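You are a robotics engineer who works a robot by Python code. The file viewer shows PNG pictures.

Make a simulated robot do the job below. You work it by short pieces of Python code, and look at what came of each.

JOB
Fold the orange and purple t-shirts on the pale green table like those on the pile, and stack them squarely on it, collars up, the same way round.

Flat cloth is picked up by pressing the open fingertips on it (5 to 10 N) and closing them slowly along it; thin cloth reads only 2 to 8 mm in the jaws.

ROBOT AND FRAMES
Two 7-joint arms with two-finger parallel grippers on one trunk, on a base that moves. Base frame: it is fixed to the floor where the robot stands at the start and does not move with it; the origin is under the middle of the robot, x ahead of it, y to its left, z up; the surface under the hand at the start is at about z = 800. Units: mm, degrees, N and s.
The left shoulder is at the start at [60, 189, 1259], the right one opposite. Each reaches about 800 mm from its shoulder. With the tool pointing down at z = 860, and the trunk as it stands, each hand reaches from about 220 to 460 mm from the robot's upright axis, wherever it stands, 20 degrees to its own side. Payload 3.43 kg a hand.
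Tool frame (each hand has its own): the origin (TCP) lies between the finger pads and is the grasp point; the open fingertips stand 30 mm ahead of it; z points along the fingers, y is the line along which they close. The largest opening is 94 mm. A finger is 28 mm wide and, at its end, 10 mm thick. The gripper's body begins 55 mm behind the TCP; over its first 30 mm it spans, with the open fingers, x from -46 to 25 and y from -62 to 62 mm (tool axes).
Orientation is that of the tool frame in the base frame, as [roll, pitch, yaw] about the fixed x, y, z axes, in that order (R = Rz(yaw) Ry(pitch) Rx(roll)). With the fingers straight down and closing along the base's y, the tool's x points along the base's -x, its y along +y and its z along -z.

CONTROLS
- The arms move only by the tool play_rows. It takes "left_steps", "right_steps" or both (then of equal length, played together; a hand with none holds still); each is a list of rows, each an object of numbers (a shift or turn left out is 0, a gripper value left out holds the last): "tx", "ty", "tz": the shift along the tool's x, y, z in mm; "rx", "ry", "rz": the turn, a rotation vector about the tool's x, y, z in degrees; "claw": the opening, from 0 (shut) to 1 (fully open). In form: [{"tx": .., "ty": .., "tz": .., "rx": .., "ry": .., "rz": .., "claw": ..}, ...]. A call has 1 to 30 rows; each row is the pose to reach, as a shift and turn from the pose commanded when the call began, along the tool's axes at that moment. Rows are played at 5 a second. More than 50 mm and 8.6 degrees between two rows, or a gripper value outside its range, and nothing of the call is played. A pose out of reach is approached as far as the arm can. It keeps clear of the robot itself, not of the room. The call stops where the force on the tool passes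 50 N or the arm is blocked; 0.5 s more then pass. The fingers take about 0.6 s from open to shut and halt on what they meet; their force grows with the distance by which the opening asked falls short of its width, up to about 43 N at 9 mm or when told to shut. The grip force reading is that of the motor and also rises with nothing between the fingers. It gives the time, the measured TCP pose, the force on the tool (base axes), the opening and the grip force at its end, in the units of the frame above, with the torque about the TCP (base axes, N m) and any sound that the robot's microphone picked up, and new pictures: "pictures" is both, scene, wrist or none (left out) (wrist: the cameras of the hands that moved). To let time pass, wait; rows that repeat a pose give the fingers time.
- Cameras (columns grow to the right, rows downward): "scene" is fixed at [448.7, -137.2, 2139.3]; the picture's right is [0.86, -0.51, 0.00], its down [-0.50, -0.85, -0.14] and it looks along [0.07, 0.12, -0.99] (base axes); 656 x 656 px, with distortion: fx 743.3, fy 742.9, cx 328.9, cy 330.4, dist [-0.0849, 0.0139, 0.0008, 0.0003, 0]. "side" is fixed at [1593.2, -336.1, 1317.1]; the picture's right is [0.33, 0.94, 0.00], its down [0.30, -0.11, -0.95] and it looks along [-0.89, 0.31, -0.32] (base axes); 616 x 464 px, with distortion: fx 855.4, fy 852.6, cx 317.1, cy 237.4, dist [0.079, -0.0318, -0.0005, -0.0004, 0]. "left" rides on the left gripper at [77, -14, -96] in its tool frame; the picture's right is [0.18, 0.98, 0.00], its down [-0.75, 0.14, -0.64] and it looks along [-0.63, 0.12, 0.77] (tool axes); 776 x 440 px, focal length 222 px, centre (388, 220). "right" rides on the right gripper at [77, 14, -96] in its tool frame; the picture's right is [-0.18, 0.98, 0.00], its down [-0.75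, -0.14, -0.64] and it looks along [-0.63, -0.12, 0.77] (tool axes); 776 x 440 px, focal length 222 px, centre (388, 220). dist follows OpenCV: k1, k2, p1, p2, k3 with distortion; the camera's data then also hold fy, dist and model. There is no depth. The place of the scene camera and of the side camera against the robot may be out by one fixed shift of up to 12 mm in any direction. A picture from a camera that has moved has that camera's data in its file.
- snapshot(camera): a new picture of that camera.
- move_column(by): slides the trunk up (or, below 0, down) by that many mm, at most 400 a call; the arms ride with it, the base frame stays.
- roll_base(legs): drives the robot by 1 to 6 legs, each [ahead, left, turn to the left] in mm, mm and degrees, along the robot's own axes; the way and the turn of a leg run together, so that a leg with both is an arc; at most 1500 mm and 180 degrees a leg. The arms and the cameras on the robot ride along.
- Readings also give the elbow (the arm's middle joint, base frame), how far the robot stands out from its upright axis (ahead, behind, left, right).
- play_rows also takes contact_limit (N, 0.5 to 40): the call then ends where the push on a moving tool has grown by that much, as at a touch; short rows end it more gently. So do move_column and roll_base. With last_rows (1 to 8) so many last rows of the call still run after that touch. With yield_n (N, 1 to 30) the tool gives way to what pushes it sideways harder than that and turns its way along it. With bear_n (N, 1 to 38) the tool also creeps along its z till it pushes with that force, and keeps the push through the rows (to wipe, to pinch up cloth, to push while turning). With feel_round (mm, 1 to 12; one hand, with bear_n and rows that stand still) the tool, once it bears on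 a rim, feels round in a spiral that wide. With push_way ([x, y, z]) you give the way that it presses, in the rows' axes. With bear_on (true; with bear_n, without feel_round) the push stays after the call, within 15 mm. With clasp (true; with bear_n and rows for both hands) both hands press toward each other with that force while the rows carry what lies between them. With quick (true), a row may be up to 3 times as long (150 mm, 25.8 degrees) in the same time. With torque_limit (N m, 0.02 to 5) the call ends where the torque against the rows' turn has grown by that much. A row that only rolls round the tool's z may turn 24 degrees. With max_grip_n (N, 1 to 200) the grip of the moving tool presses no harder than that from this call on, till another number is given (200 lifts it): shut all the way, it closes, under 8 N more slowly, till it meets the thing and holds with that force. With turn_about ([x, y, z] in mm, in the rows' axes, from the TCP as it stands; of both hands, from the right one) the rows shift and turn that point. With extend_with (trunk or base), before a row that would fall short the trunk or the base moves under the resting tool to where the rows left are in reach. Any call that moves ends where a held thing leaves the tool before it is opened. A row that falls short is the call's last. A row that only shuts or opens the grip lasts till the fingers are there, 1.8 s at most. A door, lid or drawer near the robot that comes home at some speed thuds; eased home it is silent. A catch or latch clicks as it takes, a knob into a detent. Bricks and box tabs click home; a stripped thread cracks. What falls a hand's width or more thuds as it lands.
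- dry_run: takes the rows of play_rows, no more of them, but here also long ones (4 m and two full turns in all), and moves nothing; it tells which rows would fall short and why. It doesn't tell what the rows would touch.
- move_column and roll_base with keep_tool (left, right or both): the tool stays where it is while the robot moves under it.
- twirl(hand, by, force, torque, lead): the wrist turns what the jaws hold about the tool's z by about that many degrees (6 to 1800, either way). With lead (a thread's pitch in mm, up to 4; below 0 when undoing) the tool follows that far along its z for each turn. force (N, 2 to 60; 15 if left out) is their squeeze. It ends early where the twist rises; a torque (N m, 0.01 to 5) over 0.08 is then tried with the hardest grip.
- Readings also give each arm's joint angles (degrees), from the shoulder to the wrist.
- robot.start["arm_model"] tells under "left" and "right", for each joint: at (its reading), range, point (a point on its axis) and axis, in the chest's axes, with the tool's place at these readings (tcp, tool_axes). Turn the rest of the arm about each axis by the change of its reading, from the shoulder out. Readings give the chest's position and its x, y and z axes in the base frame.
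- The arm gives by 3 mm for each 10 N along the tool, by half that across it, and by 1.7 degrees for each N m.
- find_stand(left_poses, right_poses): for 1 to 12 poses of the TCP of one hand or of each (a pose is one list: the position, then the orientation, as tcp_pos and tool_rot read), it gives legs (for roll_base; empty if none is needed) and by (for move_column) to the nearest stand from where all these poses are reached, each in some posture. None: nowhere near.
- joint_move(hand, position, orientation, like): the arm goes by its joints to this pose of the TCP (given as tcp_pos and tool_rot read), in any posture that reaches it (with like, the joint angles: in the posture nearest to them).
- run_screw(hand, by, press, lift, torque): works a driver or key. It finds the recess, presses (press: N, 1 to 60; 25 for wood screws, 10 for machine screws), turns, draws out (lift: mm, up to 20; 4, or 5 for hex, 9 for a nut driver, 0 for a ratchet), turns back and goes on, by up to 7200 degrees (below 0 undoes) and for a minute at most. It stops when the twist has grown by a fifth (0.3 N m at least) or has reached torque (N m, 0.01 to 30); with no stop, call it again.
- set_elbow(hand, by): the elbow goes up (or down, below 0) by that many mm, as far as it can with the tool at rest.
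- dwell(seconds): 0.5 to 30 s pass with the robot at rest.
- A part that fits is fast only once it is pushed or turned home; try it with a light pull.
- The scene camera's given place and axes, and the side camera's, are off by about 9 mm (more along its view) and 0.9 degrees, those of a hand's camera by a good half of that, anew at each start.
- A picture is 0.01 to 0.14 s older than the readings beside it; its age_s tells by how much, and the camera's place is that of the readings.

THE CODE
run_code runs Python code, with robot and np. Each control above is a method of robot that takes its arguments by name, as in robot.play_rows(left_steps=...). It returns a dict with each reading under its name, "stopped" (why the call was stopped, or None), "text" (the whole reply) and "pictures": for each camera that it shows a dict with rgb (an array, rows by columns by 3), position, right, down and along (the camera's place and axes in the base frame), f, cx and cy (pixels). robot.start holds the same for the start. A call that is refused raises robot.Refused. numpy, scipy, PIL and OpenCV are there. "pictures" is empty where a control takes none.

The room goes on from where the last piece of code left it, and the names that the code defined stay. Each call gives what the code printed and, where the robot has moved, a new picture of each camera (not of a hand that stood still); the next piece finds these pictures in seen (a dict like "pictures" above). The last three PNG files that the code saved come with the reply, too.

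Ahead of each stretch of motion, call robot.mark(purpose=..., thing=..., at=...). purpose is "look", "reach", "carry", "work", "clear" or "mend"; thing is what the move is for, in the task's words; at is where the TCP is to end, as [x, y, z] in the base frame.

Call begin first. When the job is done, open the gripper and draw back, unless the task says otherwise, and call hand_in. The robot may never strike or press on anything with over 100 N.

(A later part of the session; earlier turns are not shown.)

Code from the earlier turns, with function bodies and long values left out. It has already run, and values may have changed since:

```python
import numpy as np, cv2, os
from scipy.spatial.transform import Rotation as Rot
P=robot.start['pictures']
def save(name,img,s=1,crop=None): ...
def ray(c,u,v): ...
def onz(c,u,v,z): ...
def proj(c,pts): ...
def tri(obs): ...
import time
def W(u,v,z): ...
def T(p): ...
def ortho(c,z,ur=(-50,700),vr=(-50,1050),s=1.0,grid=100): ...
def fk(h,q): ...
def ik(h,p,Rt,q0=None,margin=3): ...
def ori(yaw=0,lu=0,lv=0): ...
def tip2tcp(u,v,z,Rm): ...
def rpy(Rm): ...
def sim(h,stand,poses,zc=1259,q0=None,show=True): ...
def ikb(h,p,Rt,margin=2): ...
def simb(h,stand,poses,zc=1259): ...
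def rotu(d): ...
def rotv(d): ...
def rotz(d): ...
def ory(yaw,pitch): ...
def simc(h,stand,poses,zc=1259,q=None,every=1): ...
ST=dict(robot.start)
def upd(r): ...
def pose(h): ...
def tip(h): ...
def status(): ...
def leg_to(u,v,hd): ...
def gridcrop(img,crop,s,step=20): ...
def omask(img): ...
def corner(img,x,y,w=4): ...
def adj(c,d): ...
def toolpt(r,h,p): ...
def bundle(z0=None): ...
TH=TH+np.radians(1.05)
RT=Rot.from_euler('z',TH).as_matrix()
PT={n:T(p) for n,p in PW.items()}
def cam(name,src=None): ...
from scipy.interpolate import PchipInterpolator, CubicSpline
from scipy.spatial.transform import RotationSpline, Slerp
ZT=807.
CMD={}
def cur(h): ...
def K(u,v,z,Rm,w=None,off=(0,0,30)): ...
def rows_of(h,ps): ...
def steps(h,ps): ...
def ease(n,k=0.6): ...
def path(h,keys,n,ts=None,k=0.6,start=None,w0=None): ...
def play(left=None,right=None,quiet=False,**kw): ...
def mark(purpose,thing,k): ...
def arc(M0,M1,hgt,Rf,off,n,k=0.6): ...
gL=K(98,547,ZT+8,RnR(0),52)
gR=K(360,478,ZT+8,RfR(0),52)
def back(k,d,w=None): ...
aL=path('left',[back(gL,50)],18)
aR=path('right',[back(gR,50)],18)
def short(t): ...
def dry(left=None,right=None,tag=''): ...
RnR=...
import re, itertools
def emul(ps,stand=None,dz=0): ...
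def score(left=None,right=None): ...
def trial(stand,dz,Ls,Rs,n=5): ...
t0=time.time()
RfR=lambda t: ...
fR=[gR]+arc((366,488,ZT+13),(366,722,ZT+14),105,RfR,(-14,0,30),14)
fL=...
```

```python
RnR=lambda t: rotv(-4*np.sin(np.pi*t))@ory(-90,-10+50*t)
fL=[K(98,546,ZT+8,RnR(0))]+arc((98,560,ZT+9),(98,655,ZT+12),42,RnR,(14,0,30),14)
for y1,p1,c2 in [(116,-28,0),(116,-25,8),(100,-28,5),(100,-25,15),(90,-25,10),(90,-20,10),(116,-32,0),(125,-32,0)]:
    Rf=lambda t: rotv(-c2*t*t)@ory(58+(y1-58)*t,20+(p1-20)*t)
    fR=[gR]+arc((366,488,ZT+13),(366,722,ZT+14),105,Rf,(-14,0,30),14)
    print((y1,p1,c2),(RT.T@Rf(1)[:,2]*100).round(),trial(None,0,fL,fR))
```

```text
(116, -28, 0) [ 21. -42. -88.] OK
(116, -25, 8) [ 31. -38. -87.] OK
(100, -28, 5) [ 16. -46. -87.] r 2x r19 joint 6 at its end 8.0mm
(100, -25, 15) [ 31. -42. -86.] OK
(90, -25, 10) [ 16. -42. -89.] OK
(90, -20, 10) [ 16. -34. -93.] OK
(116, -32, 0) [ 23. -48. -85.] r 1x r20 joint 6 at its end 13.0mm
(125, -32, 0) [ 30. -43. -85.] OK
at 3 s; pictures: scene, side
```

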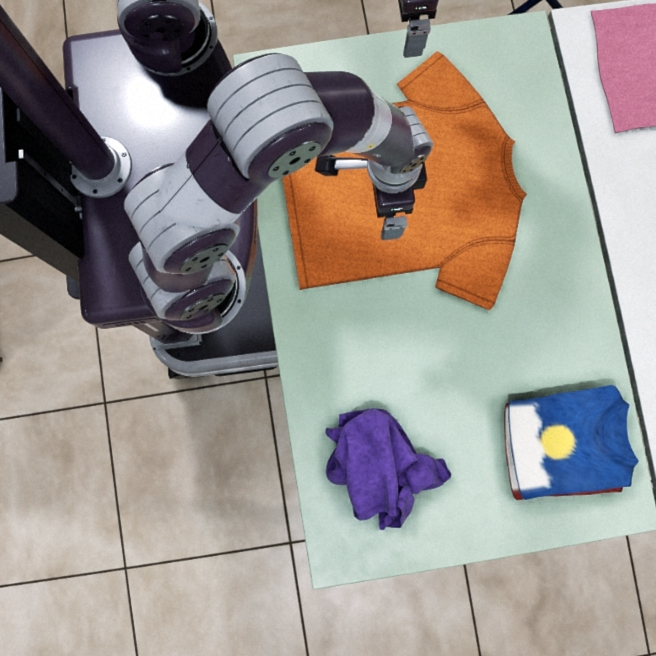

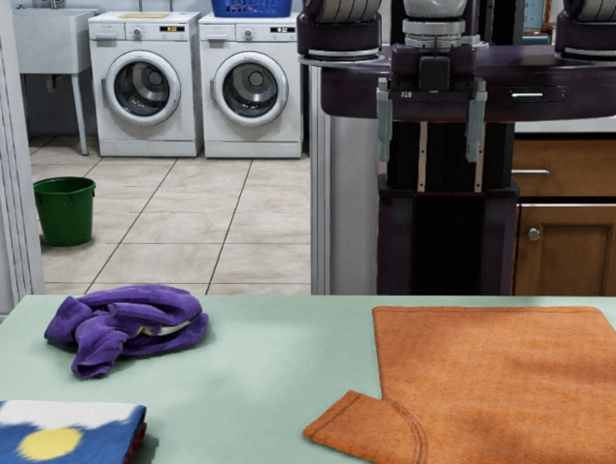

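```python
RfR=lambda t: ory(58+62*t,18-47*t)
gL=K(99,546,ZT+6,RnR(0),52); gR=K(360,478,ZT+8,RfR(0),52)
aL=path('left',[back(gL,110),back(gL,18)],17); aR=path('right',[back(gR,110),back(gR,18)],17)
if dry(aL,aR).startswith('every'):
    mark('reach','orange t-shirt',gR)
    r=play(aL,aR)
```

```text
{'l': (45.1, 8.0), 'r': (24.2, 5.9)} every row is in reach
["left joints allow a turn about the tool's z of: [160.0, -190.0]", "right joints allow a turn about the tool's z of: [160.0, -70.0]"]
t 7.6 stopped None base [-128.  674.] -1.6 chest z 1258.6
  left tip [100.  543.1 831.3] dir [-0.   0.2 -1. ] w 52.9 gf 0.0 F [0.1, 0.0, -0.3] q [-64.  59.  27.  80. -11.  23. -14.]
  right tip [357.6 473.6 832.8] dir [ 0.2  0.3 -0.9] w 51.0 gf 0.0 F [-0.4, -0.2, 0.6] q [   8.   52.   47.   62.   53.   21. -118.]
at 8 s; pictures: scene, right, left, side
```

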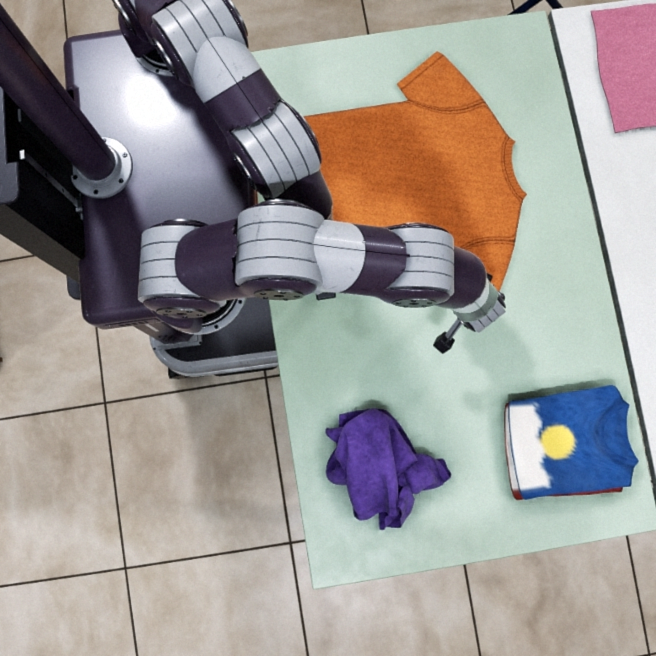

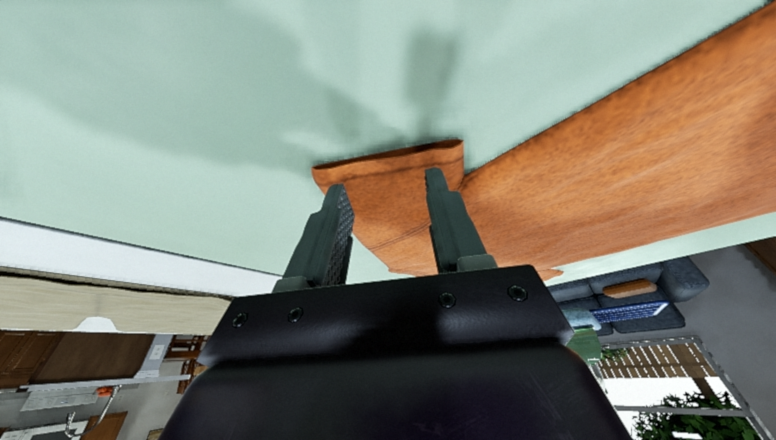

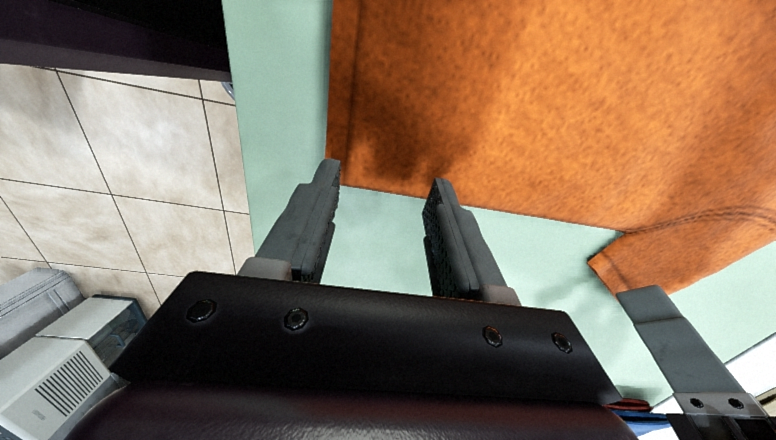

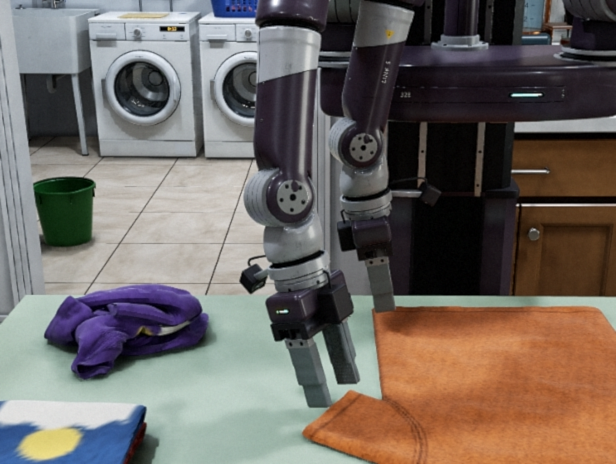

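```python
def draw_tips(c,img,k,w,col=(255,255,0),s=1,o=(0,0)):
    p,Rm=k[:2]
    for sg in(-1,1):
        pts=[p+Rm@np.array([x,sg*y,30]) for x,y in((-14,w/2),(14,w/2),(14,w/2+10),(-14,w/2+10))]
        px=((proj(c,pts)-o+.5)*s).astype(np.int32); cv2.polylines(img,[px],True,col,1)
def handview(h,k=None,w=None,crop=(240,80,540,300),s=3,src=None):
    c=cam(h,src); im=cv2.resize(c['rgb'][crop[1]:crop[3],crop[0]:crop[2]],None,fx=s,fy=s,interpolation=cv2.INTER_CUBIC)
    draw_tips(c,im,pose(h),ST[h+'_width'],(0,255,255),s,crop[:2])
    if k is not None: draw_tips(c,im,k,w or k[2],(255,255,0),s,crop[:2])
    return im
save('a.png',np.hstack([handview('left',back(gL,-1),crop=(280,100,500,260)),handview('right',back(gR,-1),crop=(280,100,500,260))]))
for h,px in(('left',(345,186)),('left',(500,210)),('left',(327,120)),('right',(313,169)),('right',(463,141))): print(h,T(onz(cam(h),*px,810)))
```

```text
left [ 69.6 530.4 810. ]
left [194.6 531.9 810. ]
left [ 54.  573.4 810. ]
right [400.3 435.1 810. ]
right [308.6 492.2 810. ]
at 8 s; pictures: a.png
```

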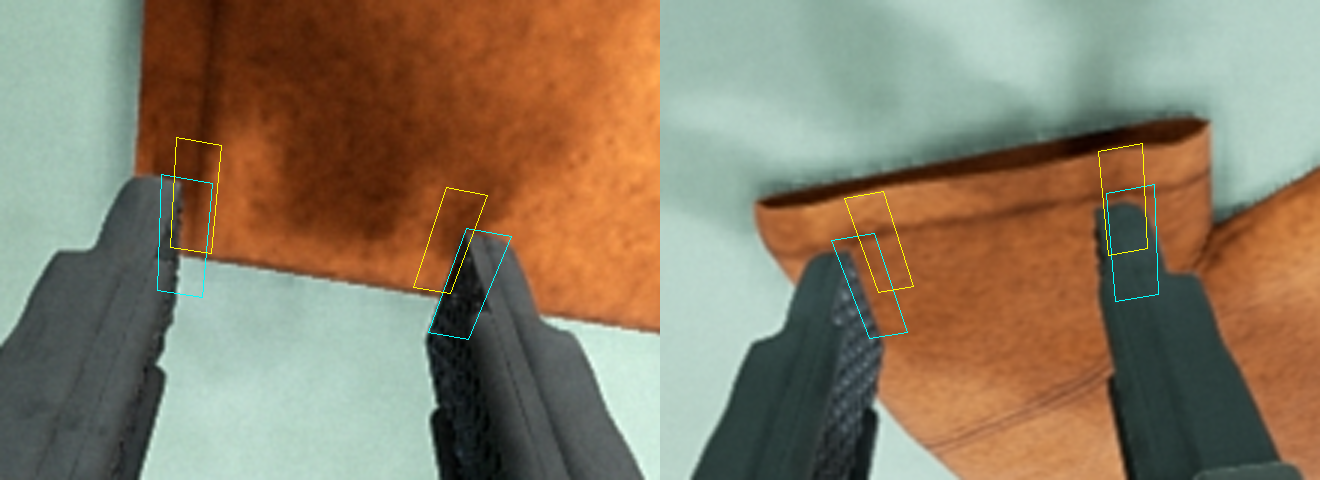

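```python
gL=K(98,549,ZT+6,RnR(0),52)
mark('reach','orange t-shirt',gR)
r=play([back(gL,12),back(gL,8)]+[back(gL,7)]*3,[back(gR,13),back(gR,9)]+[back(gR,8)]*3,bear_n=7)
print(r['text'])
```

```text
left off by 12.4
["left joints allow a turn about the tool's z of: [160.0, -190.0]", "right joints allow a turn about the tool's z of: [250.0, -70.0]"]
t 9.0 stopped None base [-128.  674.] -1.6 chest z 1258.6
  left tip [ 99.1 550.7 807.9] dir [-0.   0.2 -1. ] w 52.9 gf 0.2 F [-0.4, 0.3, -0.2] q [-63.  62.  28.  78. -12.  21. -14.]
  right tip [360.4 477.3 820. ] dir [ 0.2  0.3 -0.9] w 51.0 gf 0.0 F [-0.3, -0.4, 1.0] q [   8.   54.   46.   60.   53.   21. -118.]
t: 9.0
left_tcp_pos: [570.9, 130.9, 837.4]
left_tool_rot: [-179.9, -10.3, 69.8]
left_wrist_force: [-0.4, 0.3, -0.2]
left_mean force: [-0.05, 0.0, -0.43]
left_wrist_torque: [-0.03, -0.06, 0.0]
left_width: 52.9
left_finger_force: 0.2
left_joint angles: [-63.4, 62.3, 27.8, 78.4, -11.8, 21.3, -13.5]
left_elbow: [550.2, 186.0, 1298.0]
right_tcp_pos: [785.0, -29.3, 848.6]
right_tool_rot: [179.9, 17.8, -142.5]
right_wrist_force: [-0.3, -0.4, 1.0]
right_mean force: [-0.14, -0.41, 0.77]
right_wrist_torque: [0.03, -0.01, 0.01]
right_width: 51.0
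right_finger_force: 0.0
right_joint angles: [7.9, 54.4, 46.2, 59.7, 53.4, 20.6, -117.9]
right_elbow: [627.0, -3.9, 1288.0]
left joints allow a turn about the tool's z of: [160.0, -190.0]
right joints allow a turn about the tool's z of: [250.0, -70.0]
trunk travel left (down, up): [-831.0, 159.0]
robot x, y, heading: [402.2, 330.6, -21.9]
stands out: [540.0, 260.0, 280.0, 300.0]
chest position: [400.8, 329.4, 1258.6]
chest axes: [[0.9278, -0.3731, -0.0016], [0.3731, 0.9278, 0.0014], [0.001, -0.0019, 1.0]]
at 9 s; pictures: scene, right, left, side
```

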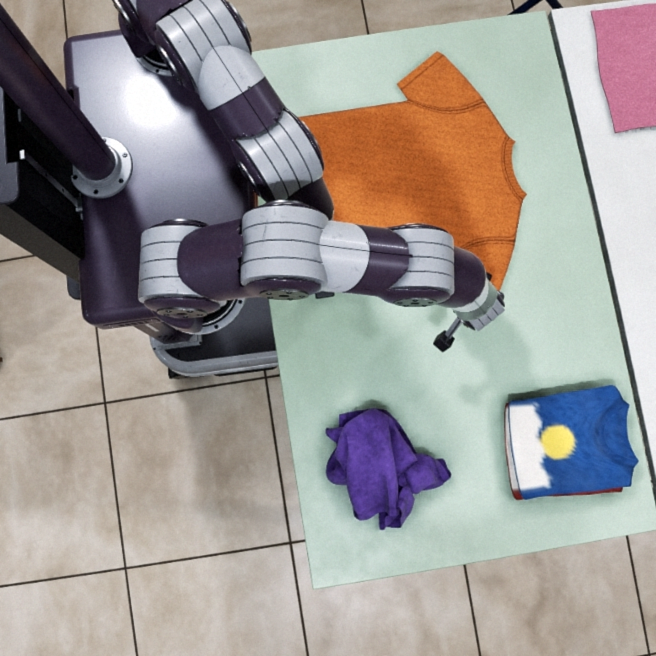

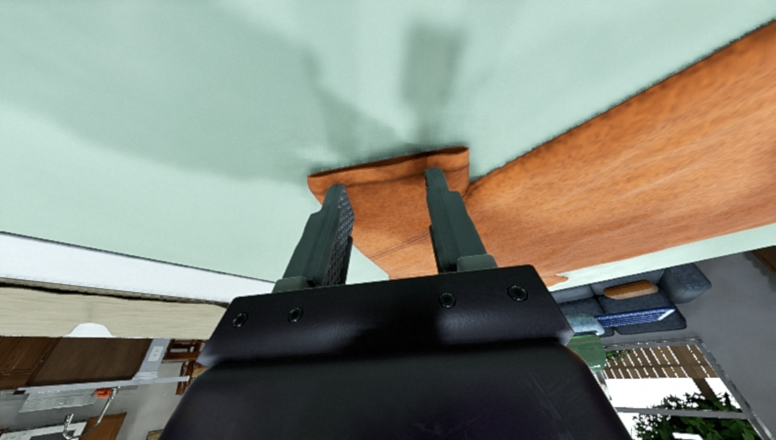

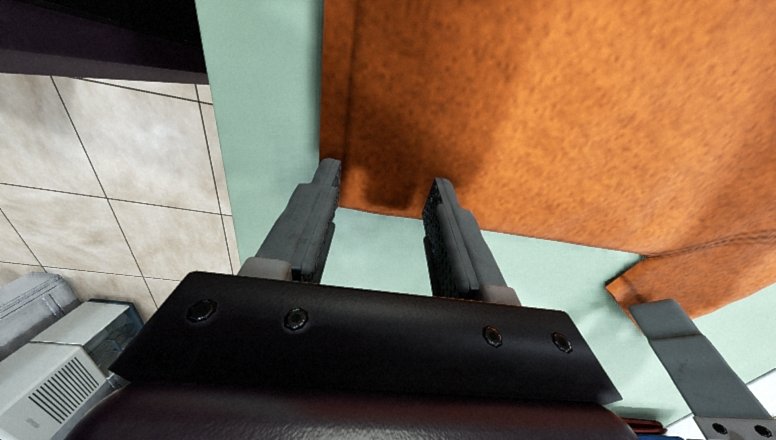

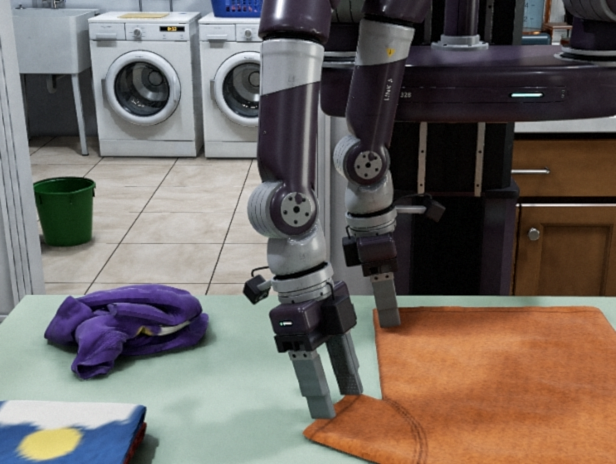

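```python
def hold(h,n,w=None): p,Rm=cur(h); return [(p,Rm,w)]*n
def fwd(h,d,w=None): p,Rm=cur(h); return (p+d*Rm[:,2],Rm,w)
r=play(hold('left',7),[fwd('right',5)]+[fwd('right',9)]*6,bear_n=7)
print(r['left_mean force'],r['right_mean force'])
```

```text
left off by 6.9
["left joints allow a turn about the tool's z of: [160.0, -190.0]", "right joints allow a turn about the tool's z of: [250.0, -70.0]"]
t 10.6 stopped None base [-128.  674.] -1.6 chest z 1258.5
  left tip [ 98.8 551.9 801.1] dir [-0.   0.2 -1. ] w 51.8 gf 0.0 F [-1.3, -0.4, 7.6] q [-63.  63.  28.  78. -12.  20. -14.]
  right tip [362.2 480.1 808.7] dir [ 0.2  0.3 -0.9] w 51.0 gf 0.0 F [-0.9, -0.4, 6.6] q [   7.   57.   46.   58.   54.   20. -118.]
[-0.83, -0.17, 5.38] [-0.57, -0.95, 4.03]
at 11 s; pictures: scene, right, left, side
```

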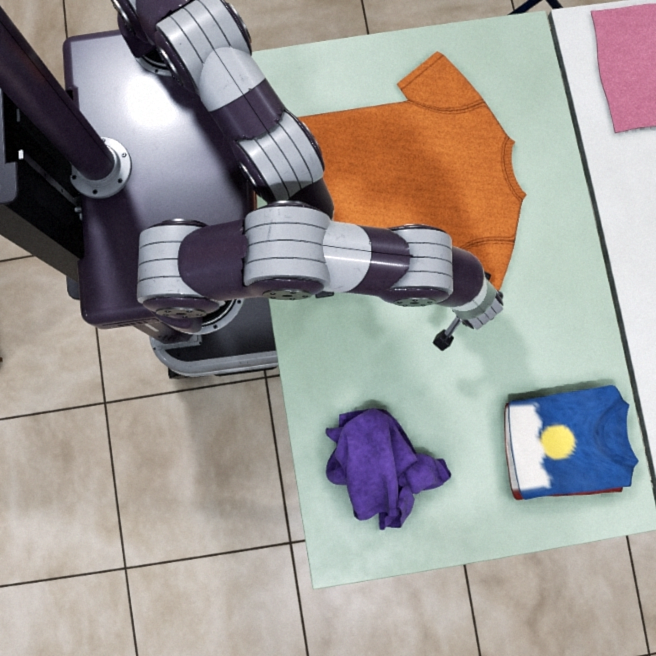

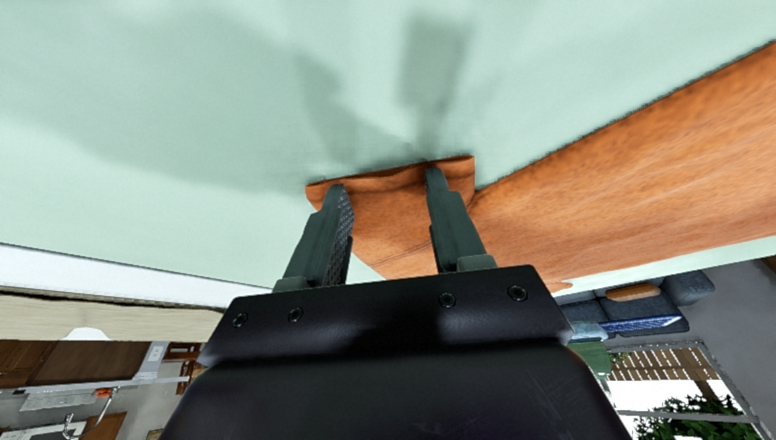

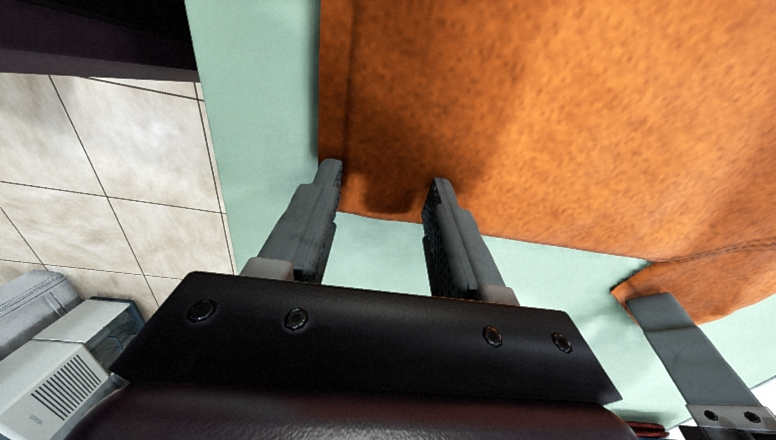

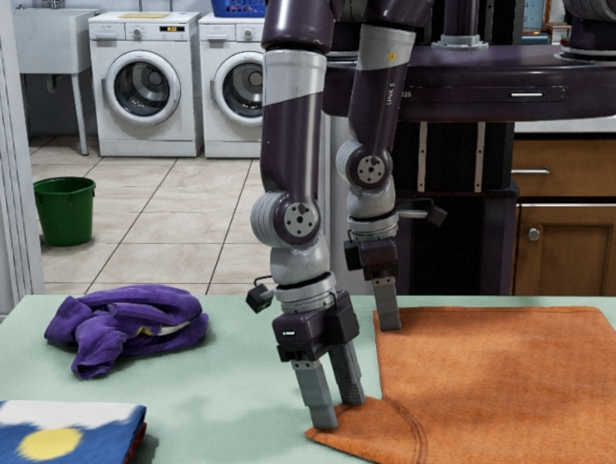

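```python
mark('work','orange t-shirt',pose('right'))
def closing(h,w0,n=9): p,Rm=cur(h); return [(p,Rm,w) for w in np.linspace(w0,0,n+1)[1:]]
r=play(closing('left',52),closing('right',52),bear_n=7)
```

```text
["left joints allow a turn about the tool's z of: [160.0, -190.0]", "right joints allow a turn about the tool's z of: [250.0, -70.0]"]
t 14.3 stopped None base [-128.  674.] -1.6 chest z 1258.6
  left tip [ 99.3 551.8 801.2] dir [ 0.   0.2 -1. ] w 3.3 gf 43.4 F [2.7, -0.2, 7.8] q [-63.  63.  28.  78. -13.  20. -13.]
  right tip [362.3 480.5 808.7] dir [ 0.2  0.3 -0.9] w 4.2 gf 25.9 F [-1.3, -0.7, 6.7] q [   7.   57.   46.   57.   54.   20. -118.]
at 14 s; pictures: scene, right, left, side
```

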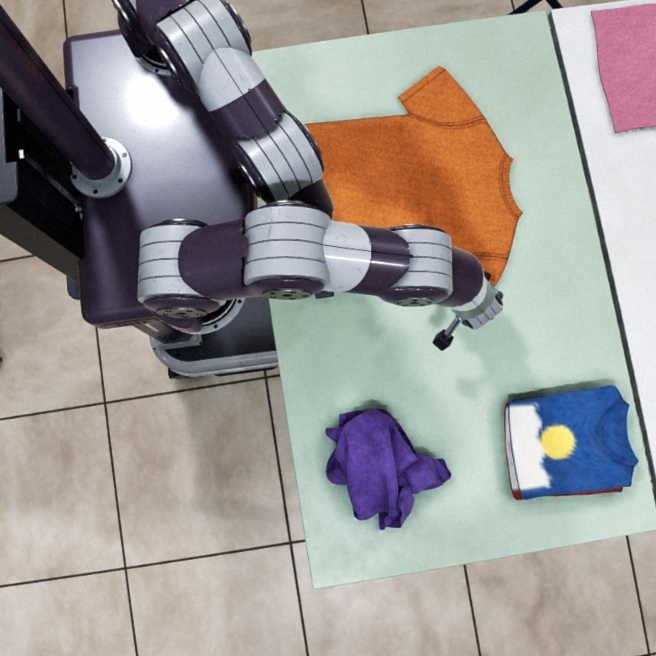

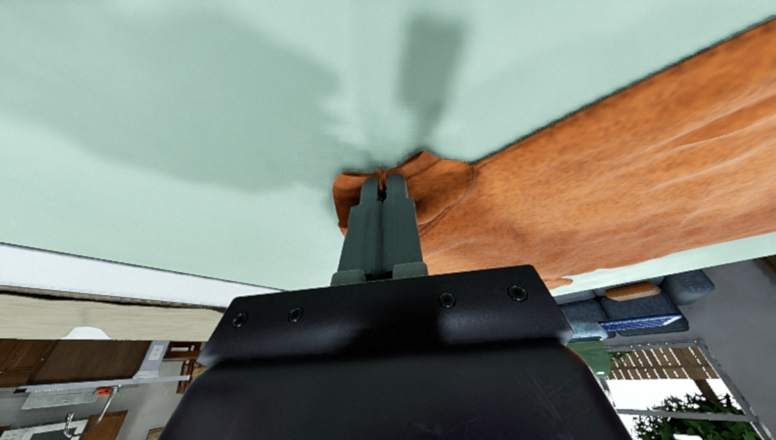

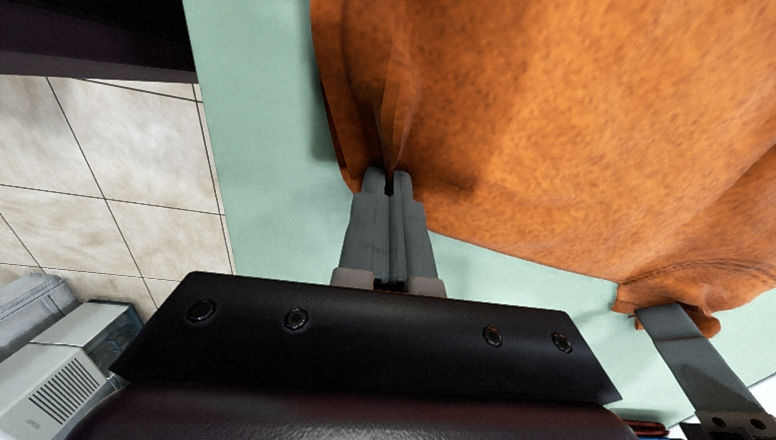

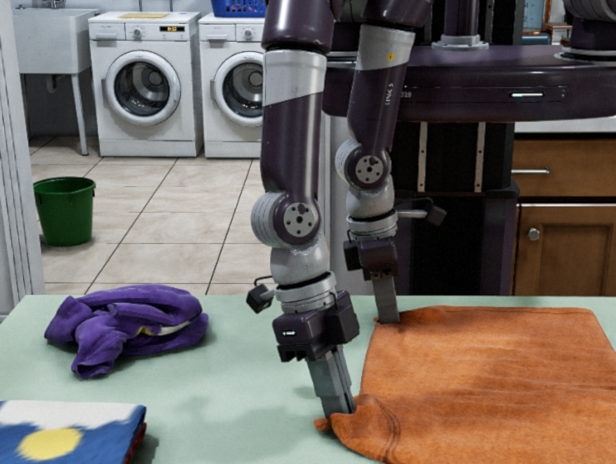

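```python
ZT=802.
save('a.png',np.hstack([ortho(cam('scene'),810,(0,600),(380,1000),1.2,50),ortho(cam('side'),810,(0,600),(380,1000),1.2,50)]))
def sp(px,z=810,name='scene',src=None): return T(onz(cam(name,src),*px,z))[:2]
for n,p in dict(nL=(513,159),nR=(522,214),slL2=(441,67),slL1=(398,97),pitL=(409,114)).items(): print(n,sp(corner(seen['scene']['rgb'],*p)),PT[n][:2])
print('hemL',sp((603,309),name='side'),sp((598.4,308.9),name='side',src=P))
print('pitR',sp((617,283),name='left'))
```

```text
nL [496.5 712.9] [507.1 747. ]
nR [492.8 606.3] [507.1 641.2]
slL2 [393.3 922.3] [394.8 953.1]
slL1 [302.4 869.7] [305.8 897.1]
pitL [315.9 834.9] [320.  861.6]
hemL [ 60.3 865.3] [ 60.  858.8]
pitR [301.6 503.9]
at 14 s; pictures: a.png
```

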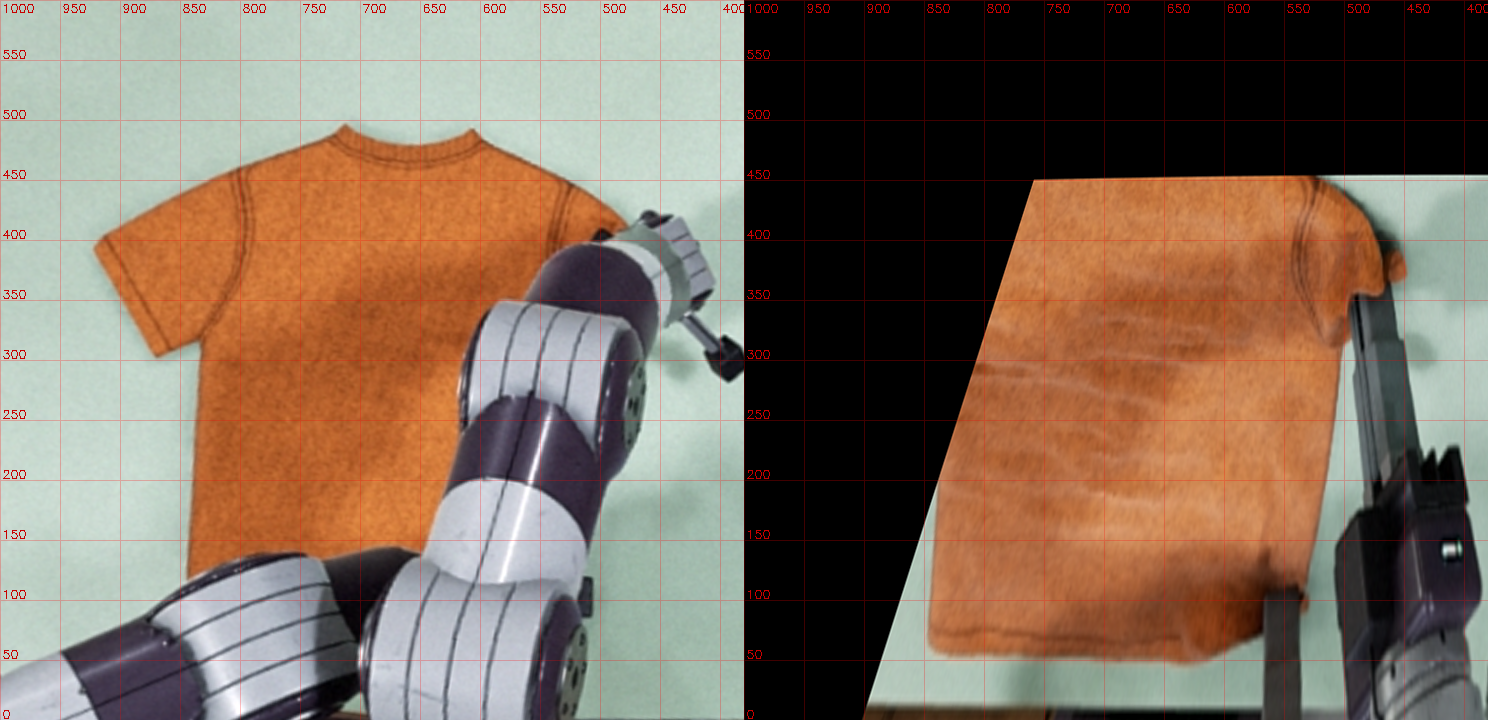

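```python
def pt(h,off): p,Rm=cur(h); return T(p+Rm@np.array(off,float))
ML=pt('left',(14,0,30)); MR=pt('right',(-14,0,30)); print(ML,MR)
def arc2(M0,M1,hgt,Rf,off,n,du=0,k=0.6):
    M0=np.array(M0,float);M1=np.array(M1,float); out=[]
    for t in ease(n,k):
        s=(1-np.cos(np.pi*t))/2; m=M0+(M1-M0)*s; m[2]+=hgt*np.sin(np.pi*t); m[0]+=du*np.sin(np.pi*t)**.5 if t<1 else 0
        out.append(K(*m,Rf(t),None,off))
    return out
fL=arc2(ML+[0,0,2],(108,633,ZT+12),38,RnR,(14,0,30),16,8); fR=arc2(MR+[0,0,2],(354,697,ZT+18),100,RfR,(-14,0,30),16,-8)
if dry(fL,fR).startswith('every'):
    mark('work','orange t-shirt',fR[-1])
    r=play(fL,fR)
```

```text
[ 99.3 565.6 803.7] [369.4 491.8 813. ]
 {'l': (11.2, 4.0), 'r': (28.2, 6.3)} every row is in reach
["left joints allow a turn about the tool's z of: [160.0, 0.0]", "right joints allow a turn about the tool's z of: [230.0, -120.0]"]
t 18.8 stopped None base [-128.  674.] -1.6 chest z 1255.4
  left tip [107.7 622.5 819.8] dir [ 0.  -0.6 -0.8] w 3.1 gf 42.9 F [1.0, 0.7, 1.3] q [-26.  32.  92.  64. -55. -44. -10.]
  right tip [360.1 687.3 824.4] dir [ 0.2 -0.4 -0.9] w 3.6 gf 43.0 F [-0.6, 0.0, -0.4] q [-40.  76.  21.  50. -42.  46. -48.]
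at 19 s; pictures: scene, right, left, side
```

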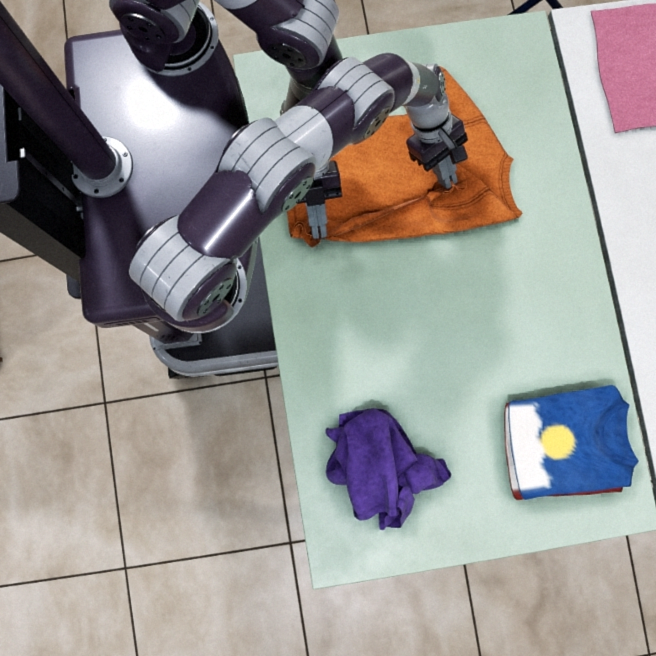

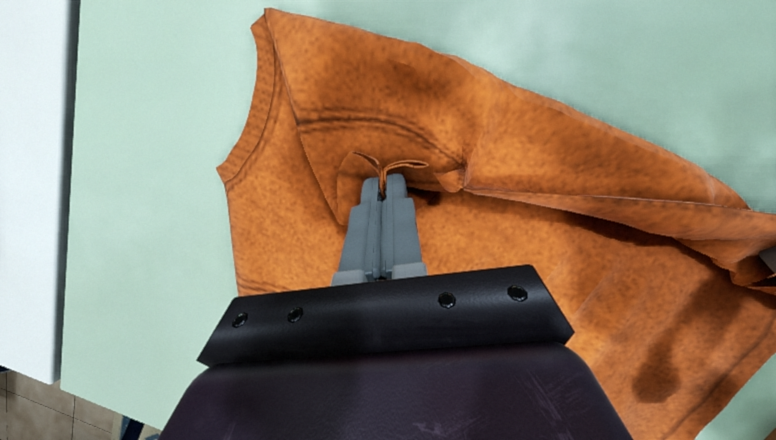

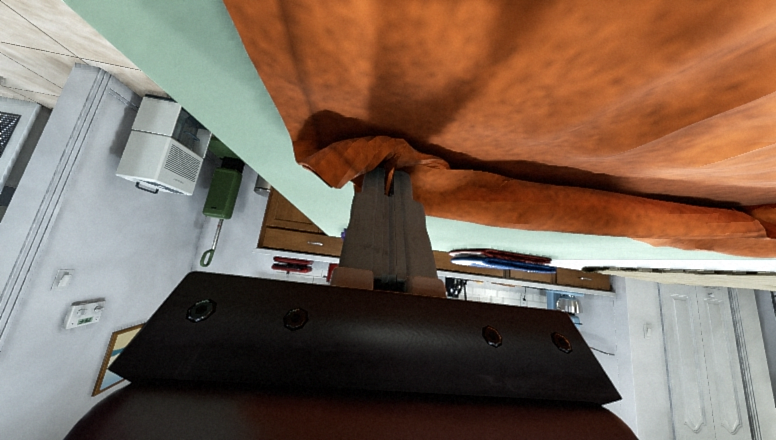

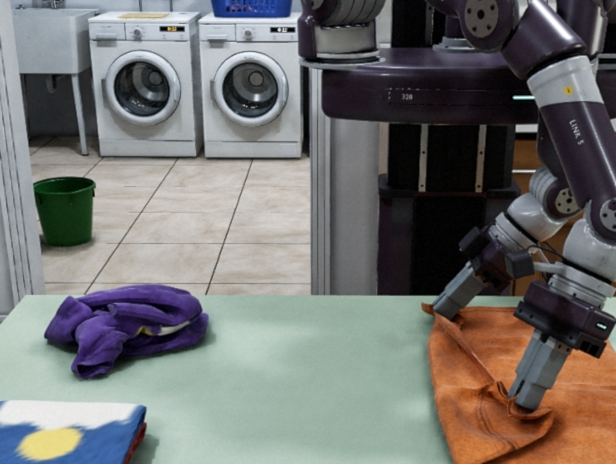

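```python
save('a.png',np.hstack([ortho(cam('scene'),810,(0,550),(500,950),1.6,50),ortho(cam('right'),810,(0,550),(500,950),1.6,50)]))
save('b.png',np.hstack([cv2.resize(seen['side']['rgb'][270:464,400:616],None,fx=3.4,fy=3.4,interpolation=cv2.INTER_CUBIC)[:640],cv2.resize(seen['right']['rgb'][80:240,300:500],None,fx=4,fy=4,interpolation=cv2.INTER_CUBIC)]))
```

```text
at 19 s; pictures: a.png, b.png
```

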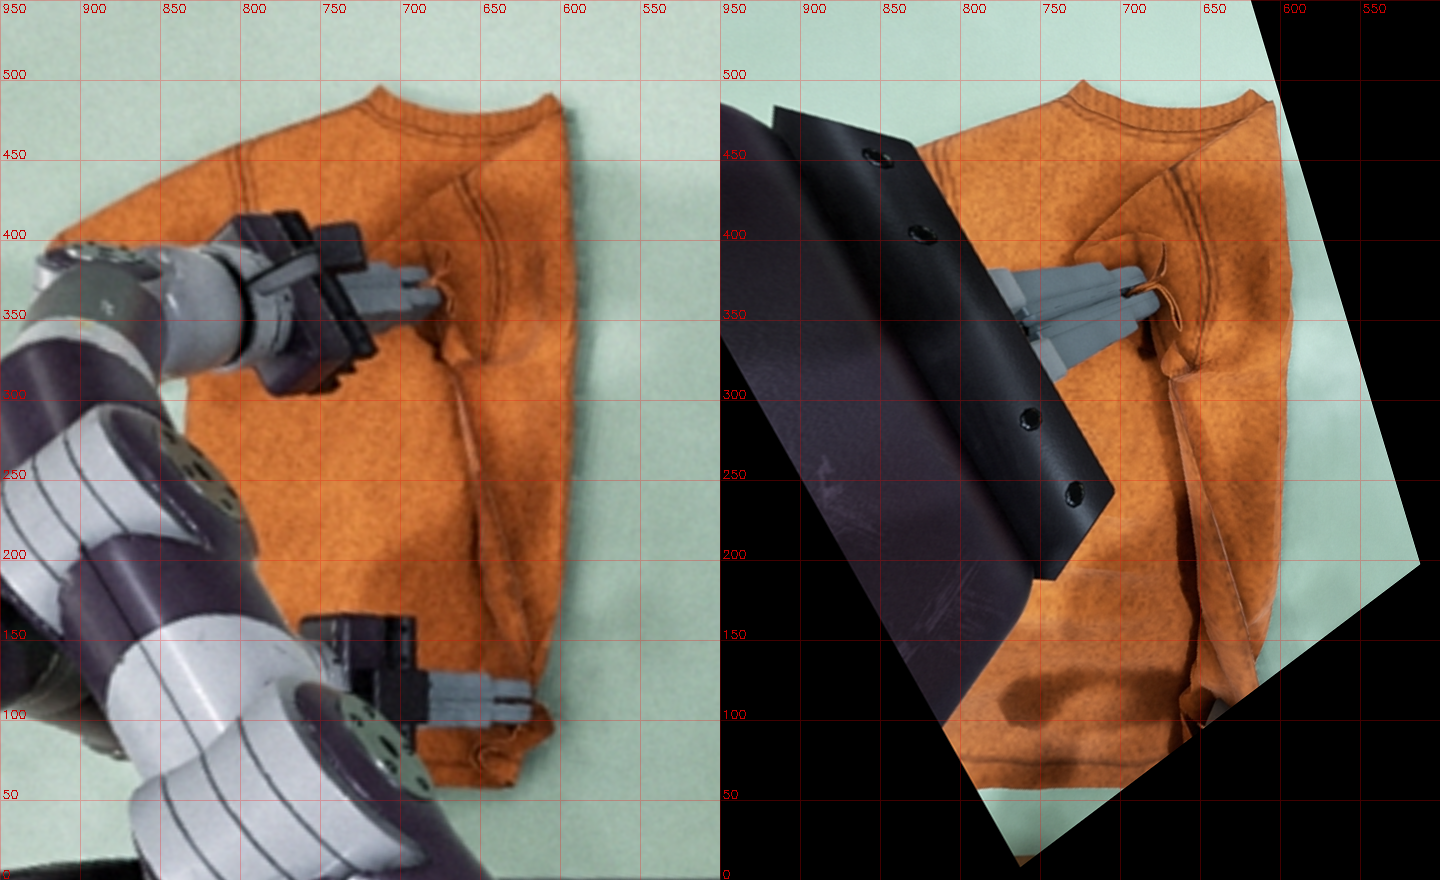

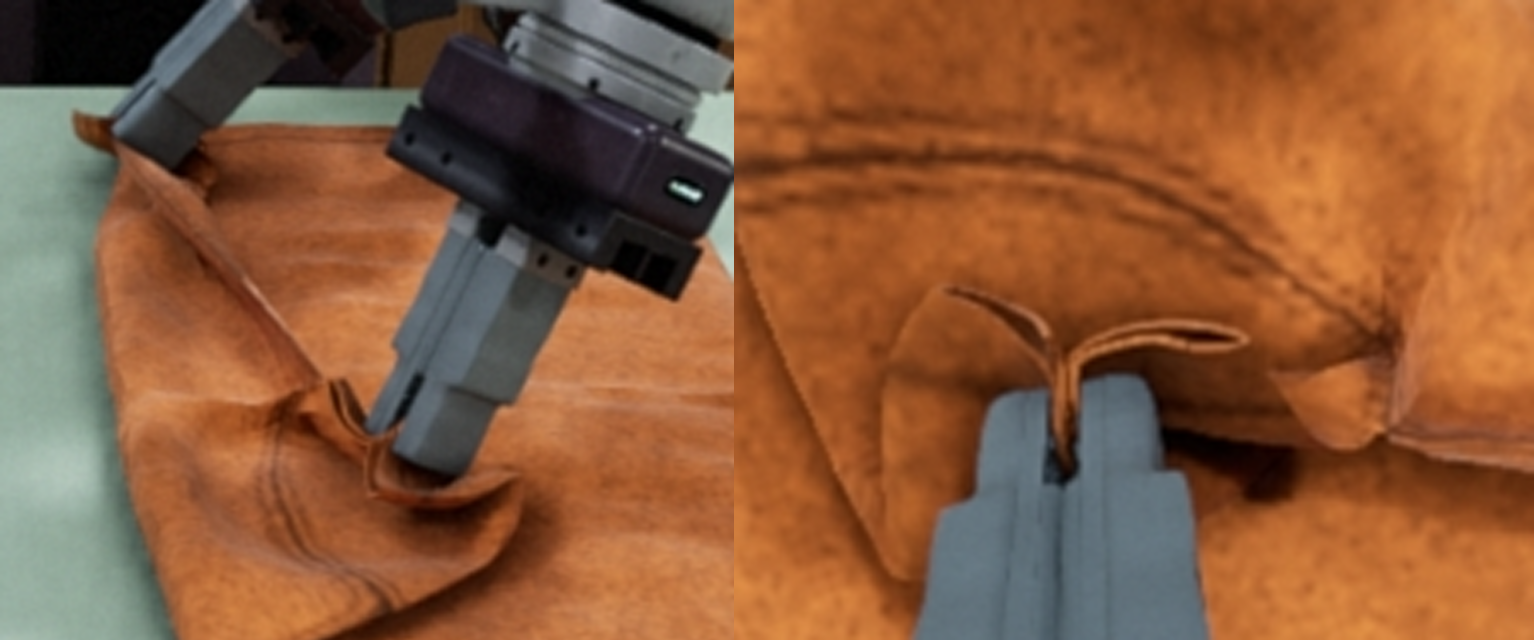

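```python
ML=pt('left',(14,0,30)); MR=pt('right',(-14,0,30))
uL=arc2(ML,(100,561,ZT+5),26,lambda t:RnR(1-t),(14,0,30),13,6); uR=arc2(MR,(364,486,ZT+15),72,lambda t:RfR(1-t),(-14,0,30),13,-4)
if dry(uL,uR).startswith('every'):
    mark('mend','orange t-shirt',uR[-1])
    r=play(uL,uR,quiet=True)
    def opening(h,w1,n=6,pre=2): p,Rm=cur(h); return [(p,Rm,0)]*pre+[(p,Rm,w) for w in np.linspace(0,w1,n+1)[1:]]
    r=play(opening('left',54),opening('right',54),bear_n=3)
```

```text
{'l': (14.2, 5.0), 'r': (35.5, 7.8)} every row is in reach
["left joints allow a turn about the tool's z of: [160.0, -180.0]", "right joints allow a turn about the tool's z of: [180.0, -70.0]"]
["left joints allow a turn about the tool's z of: [160.0, -190.0]", "right joints allow a turn about the tool's z of: [310.0, -70.0]"]
t 39.2 stopped None base [-128.  674.] -1.6 chest z 1260.9
  left tip [ 99.  546.7 801.9] dir [-0.   0.2 -1. ] w 53.9 gf 0.2 F [0.2, -0.1, 2.5] q [-64.  61.  34.  71. -10.  23. -15.]
  right tip [357.2 474.1 810.3] dir [ 0.2  0.3 -0.9] w 54.0 gf 0.1 F [-0.4, -0.6, 2.6] q [   8.   57.   46.   58.   54.   20. -120.]
at 39 s; pictures: scene, right, left, side
```

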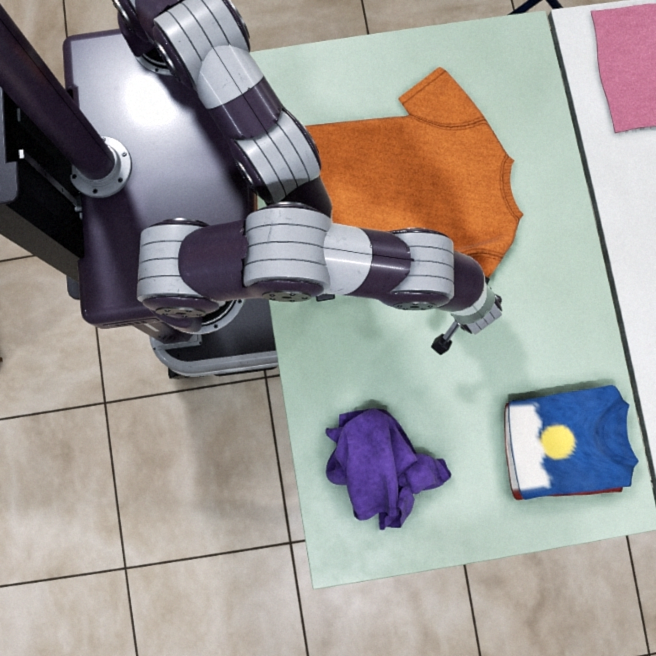

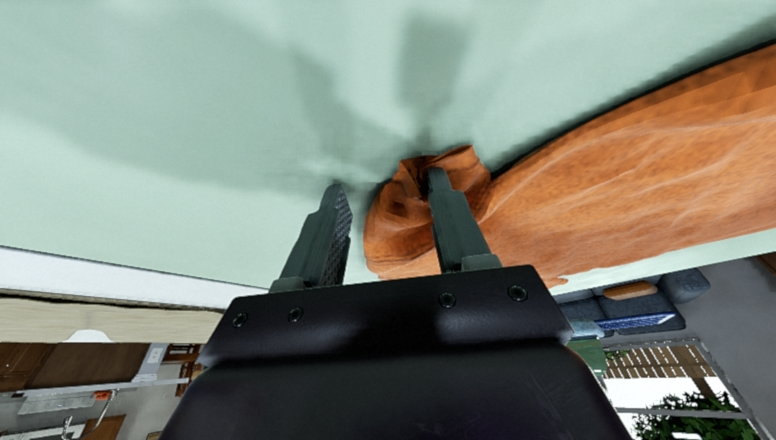

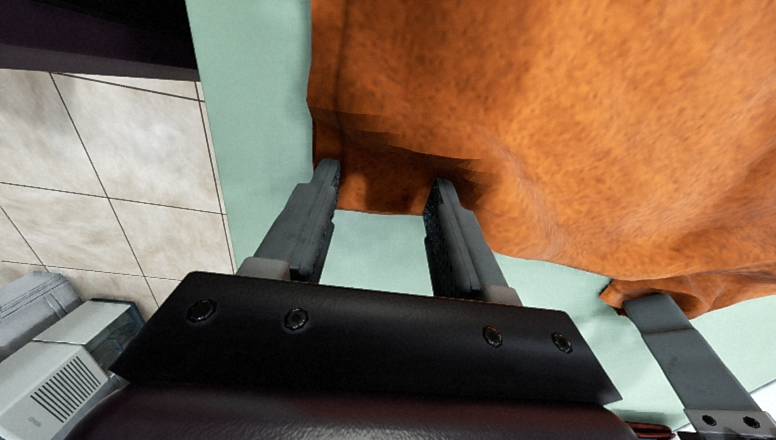

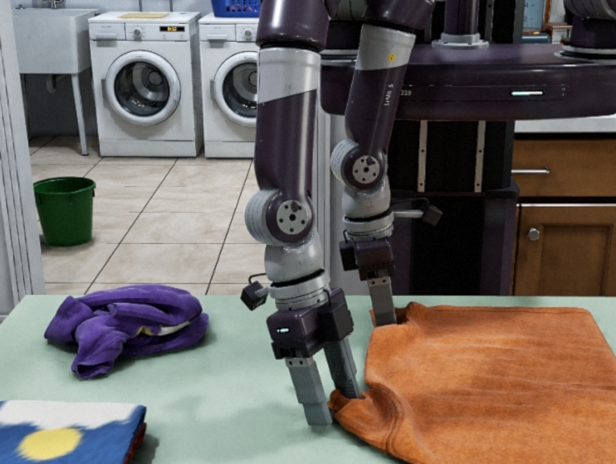

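```python
hL=K(80,535,ZT+55,ory(0,0),32); hR=K(350,462,ZT+60,ory(-32,10),32)
aL=path('left',[fwd('left',-28,54),hL],15,ts=[0.15,1]); aR=path('right',[fwd('right',-32,54),hR],15,ts=[0.15,1])
aL=path('left',[(cur('left')[0]+[0,0,30],rotz(10)@cur('left')[1],54),hL],15,ts=[0.15,1],k=0.3)
aR=path('right',[(cur('right')[0]+[0,0,34],rotz(-10)@cur('right')[1],54),hR],15,ts=[0.15,1],k=0.3)
if dry(aL,aR).startswith('every'):
    mark('mend','orange t-shirt',hR)
    r=play(aL,aR)
```

```text
{'l': (12.6, 7.3), 'r': (14.5, 7.2)} every row is in reach
["left joints allow a turn about the tool's z of: [110.0, -100.0]", "right joints allow a turn about the tool's z of: [300.0, -100.0]"]
t 43.6 stopped None base [-128.  674.] -1.6 chest z 1261.4
  left tip [ 79.3 536.3 856.7] dir [ 0. -0. -1.] w 33.1 gf 0.0 F [0.2, 0.1, -0.6] q [-64.  40.  50.  77.  -1.  12.  67.]
  right tip [350.3 462.4 862. ] dir [ 0.1 -0.1 -1. ] w 33.0 gf 0.1 F [-0.3, -0.6, -0.1] q [ -2.  71.  -8. 106. 111.  -6. -79.]
at 44 s; pictures: scene, right, left, side
```

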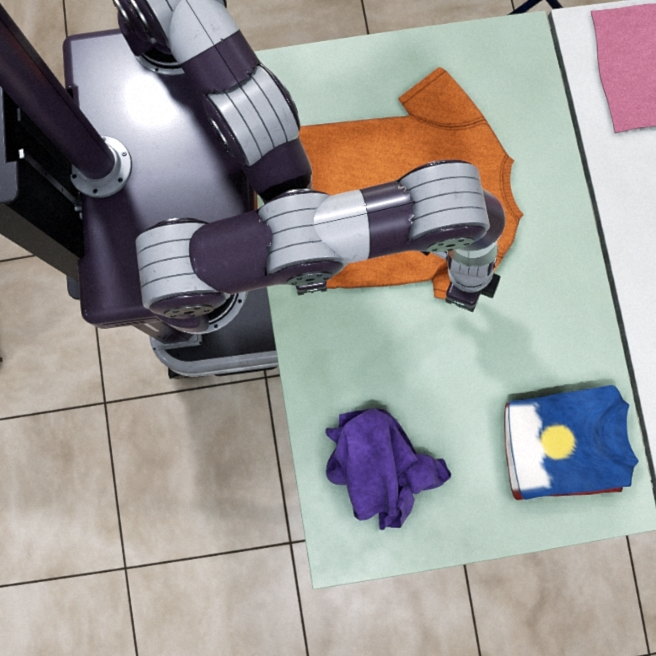

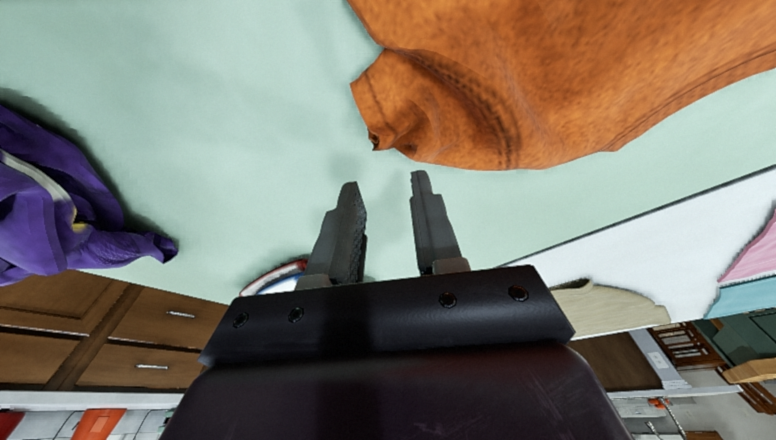

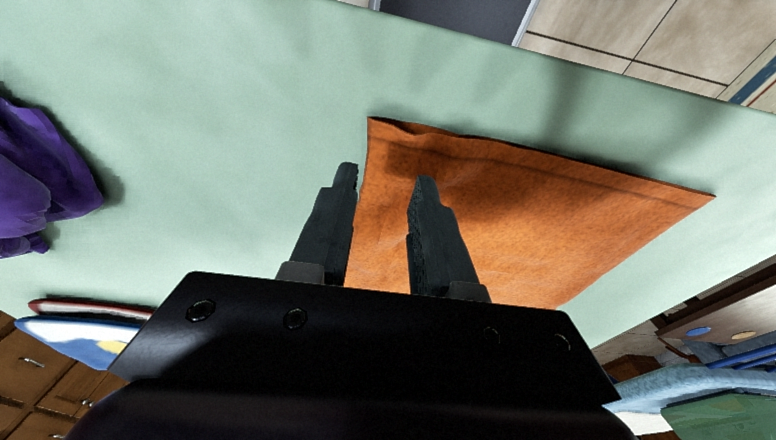

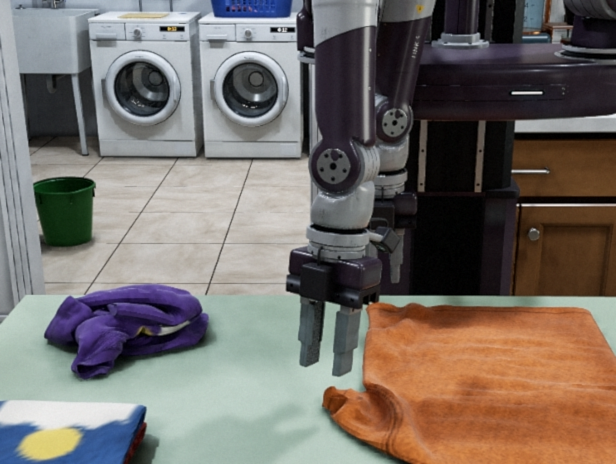

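```python
def z4(img,crop,s): return cv2.resize(img[crop[1]:crop[3],crop[0]:crop[2]],None,fx=s,fy=s,interpolation=cv2.INTER_CUBIC)
save('a.png',np.hstack([gridcrop(seen['right']['rgb'],(330,30,530,190),4),gridcrop(seen['side']['rgb'],(310,370,420,450),8,10)]))
save('b.png',np.hstack([ortho(cam('right'),806,(250,520),(420,700),2,50),ortho(cam('left'),806,(0,270),(450,900),2,50)]))
```

```text
at 44 s; pictures: a.png, b.png
```

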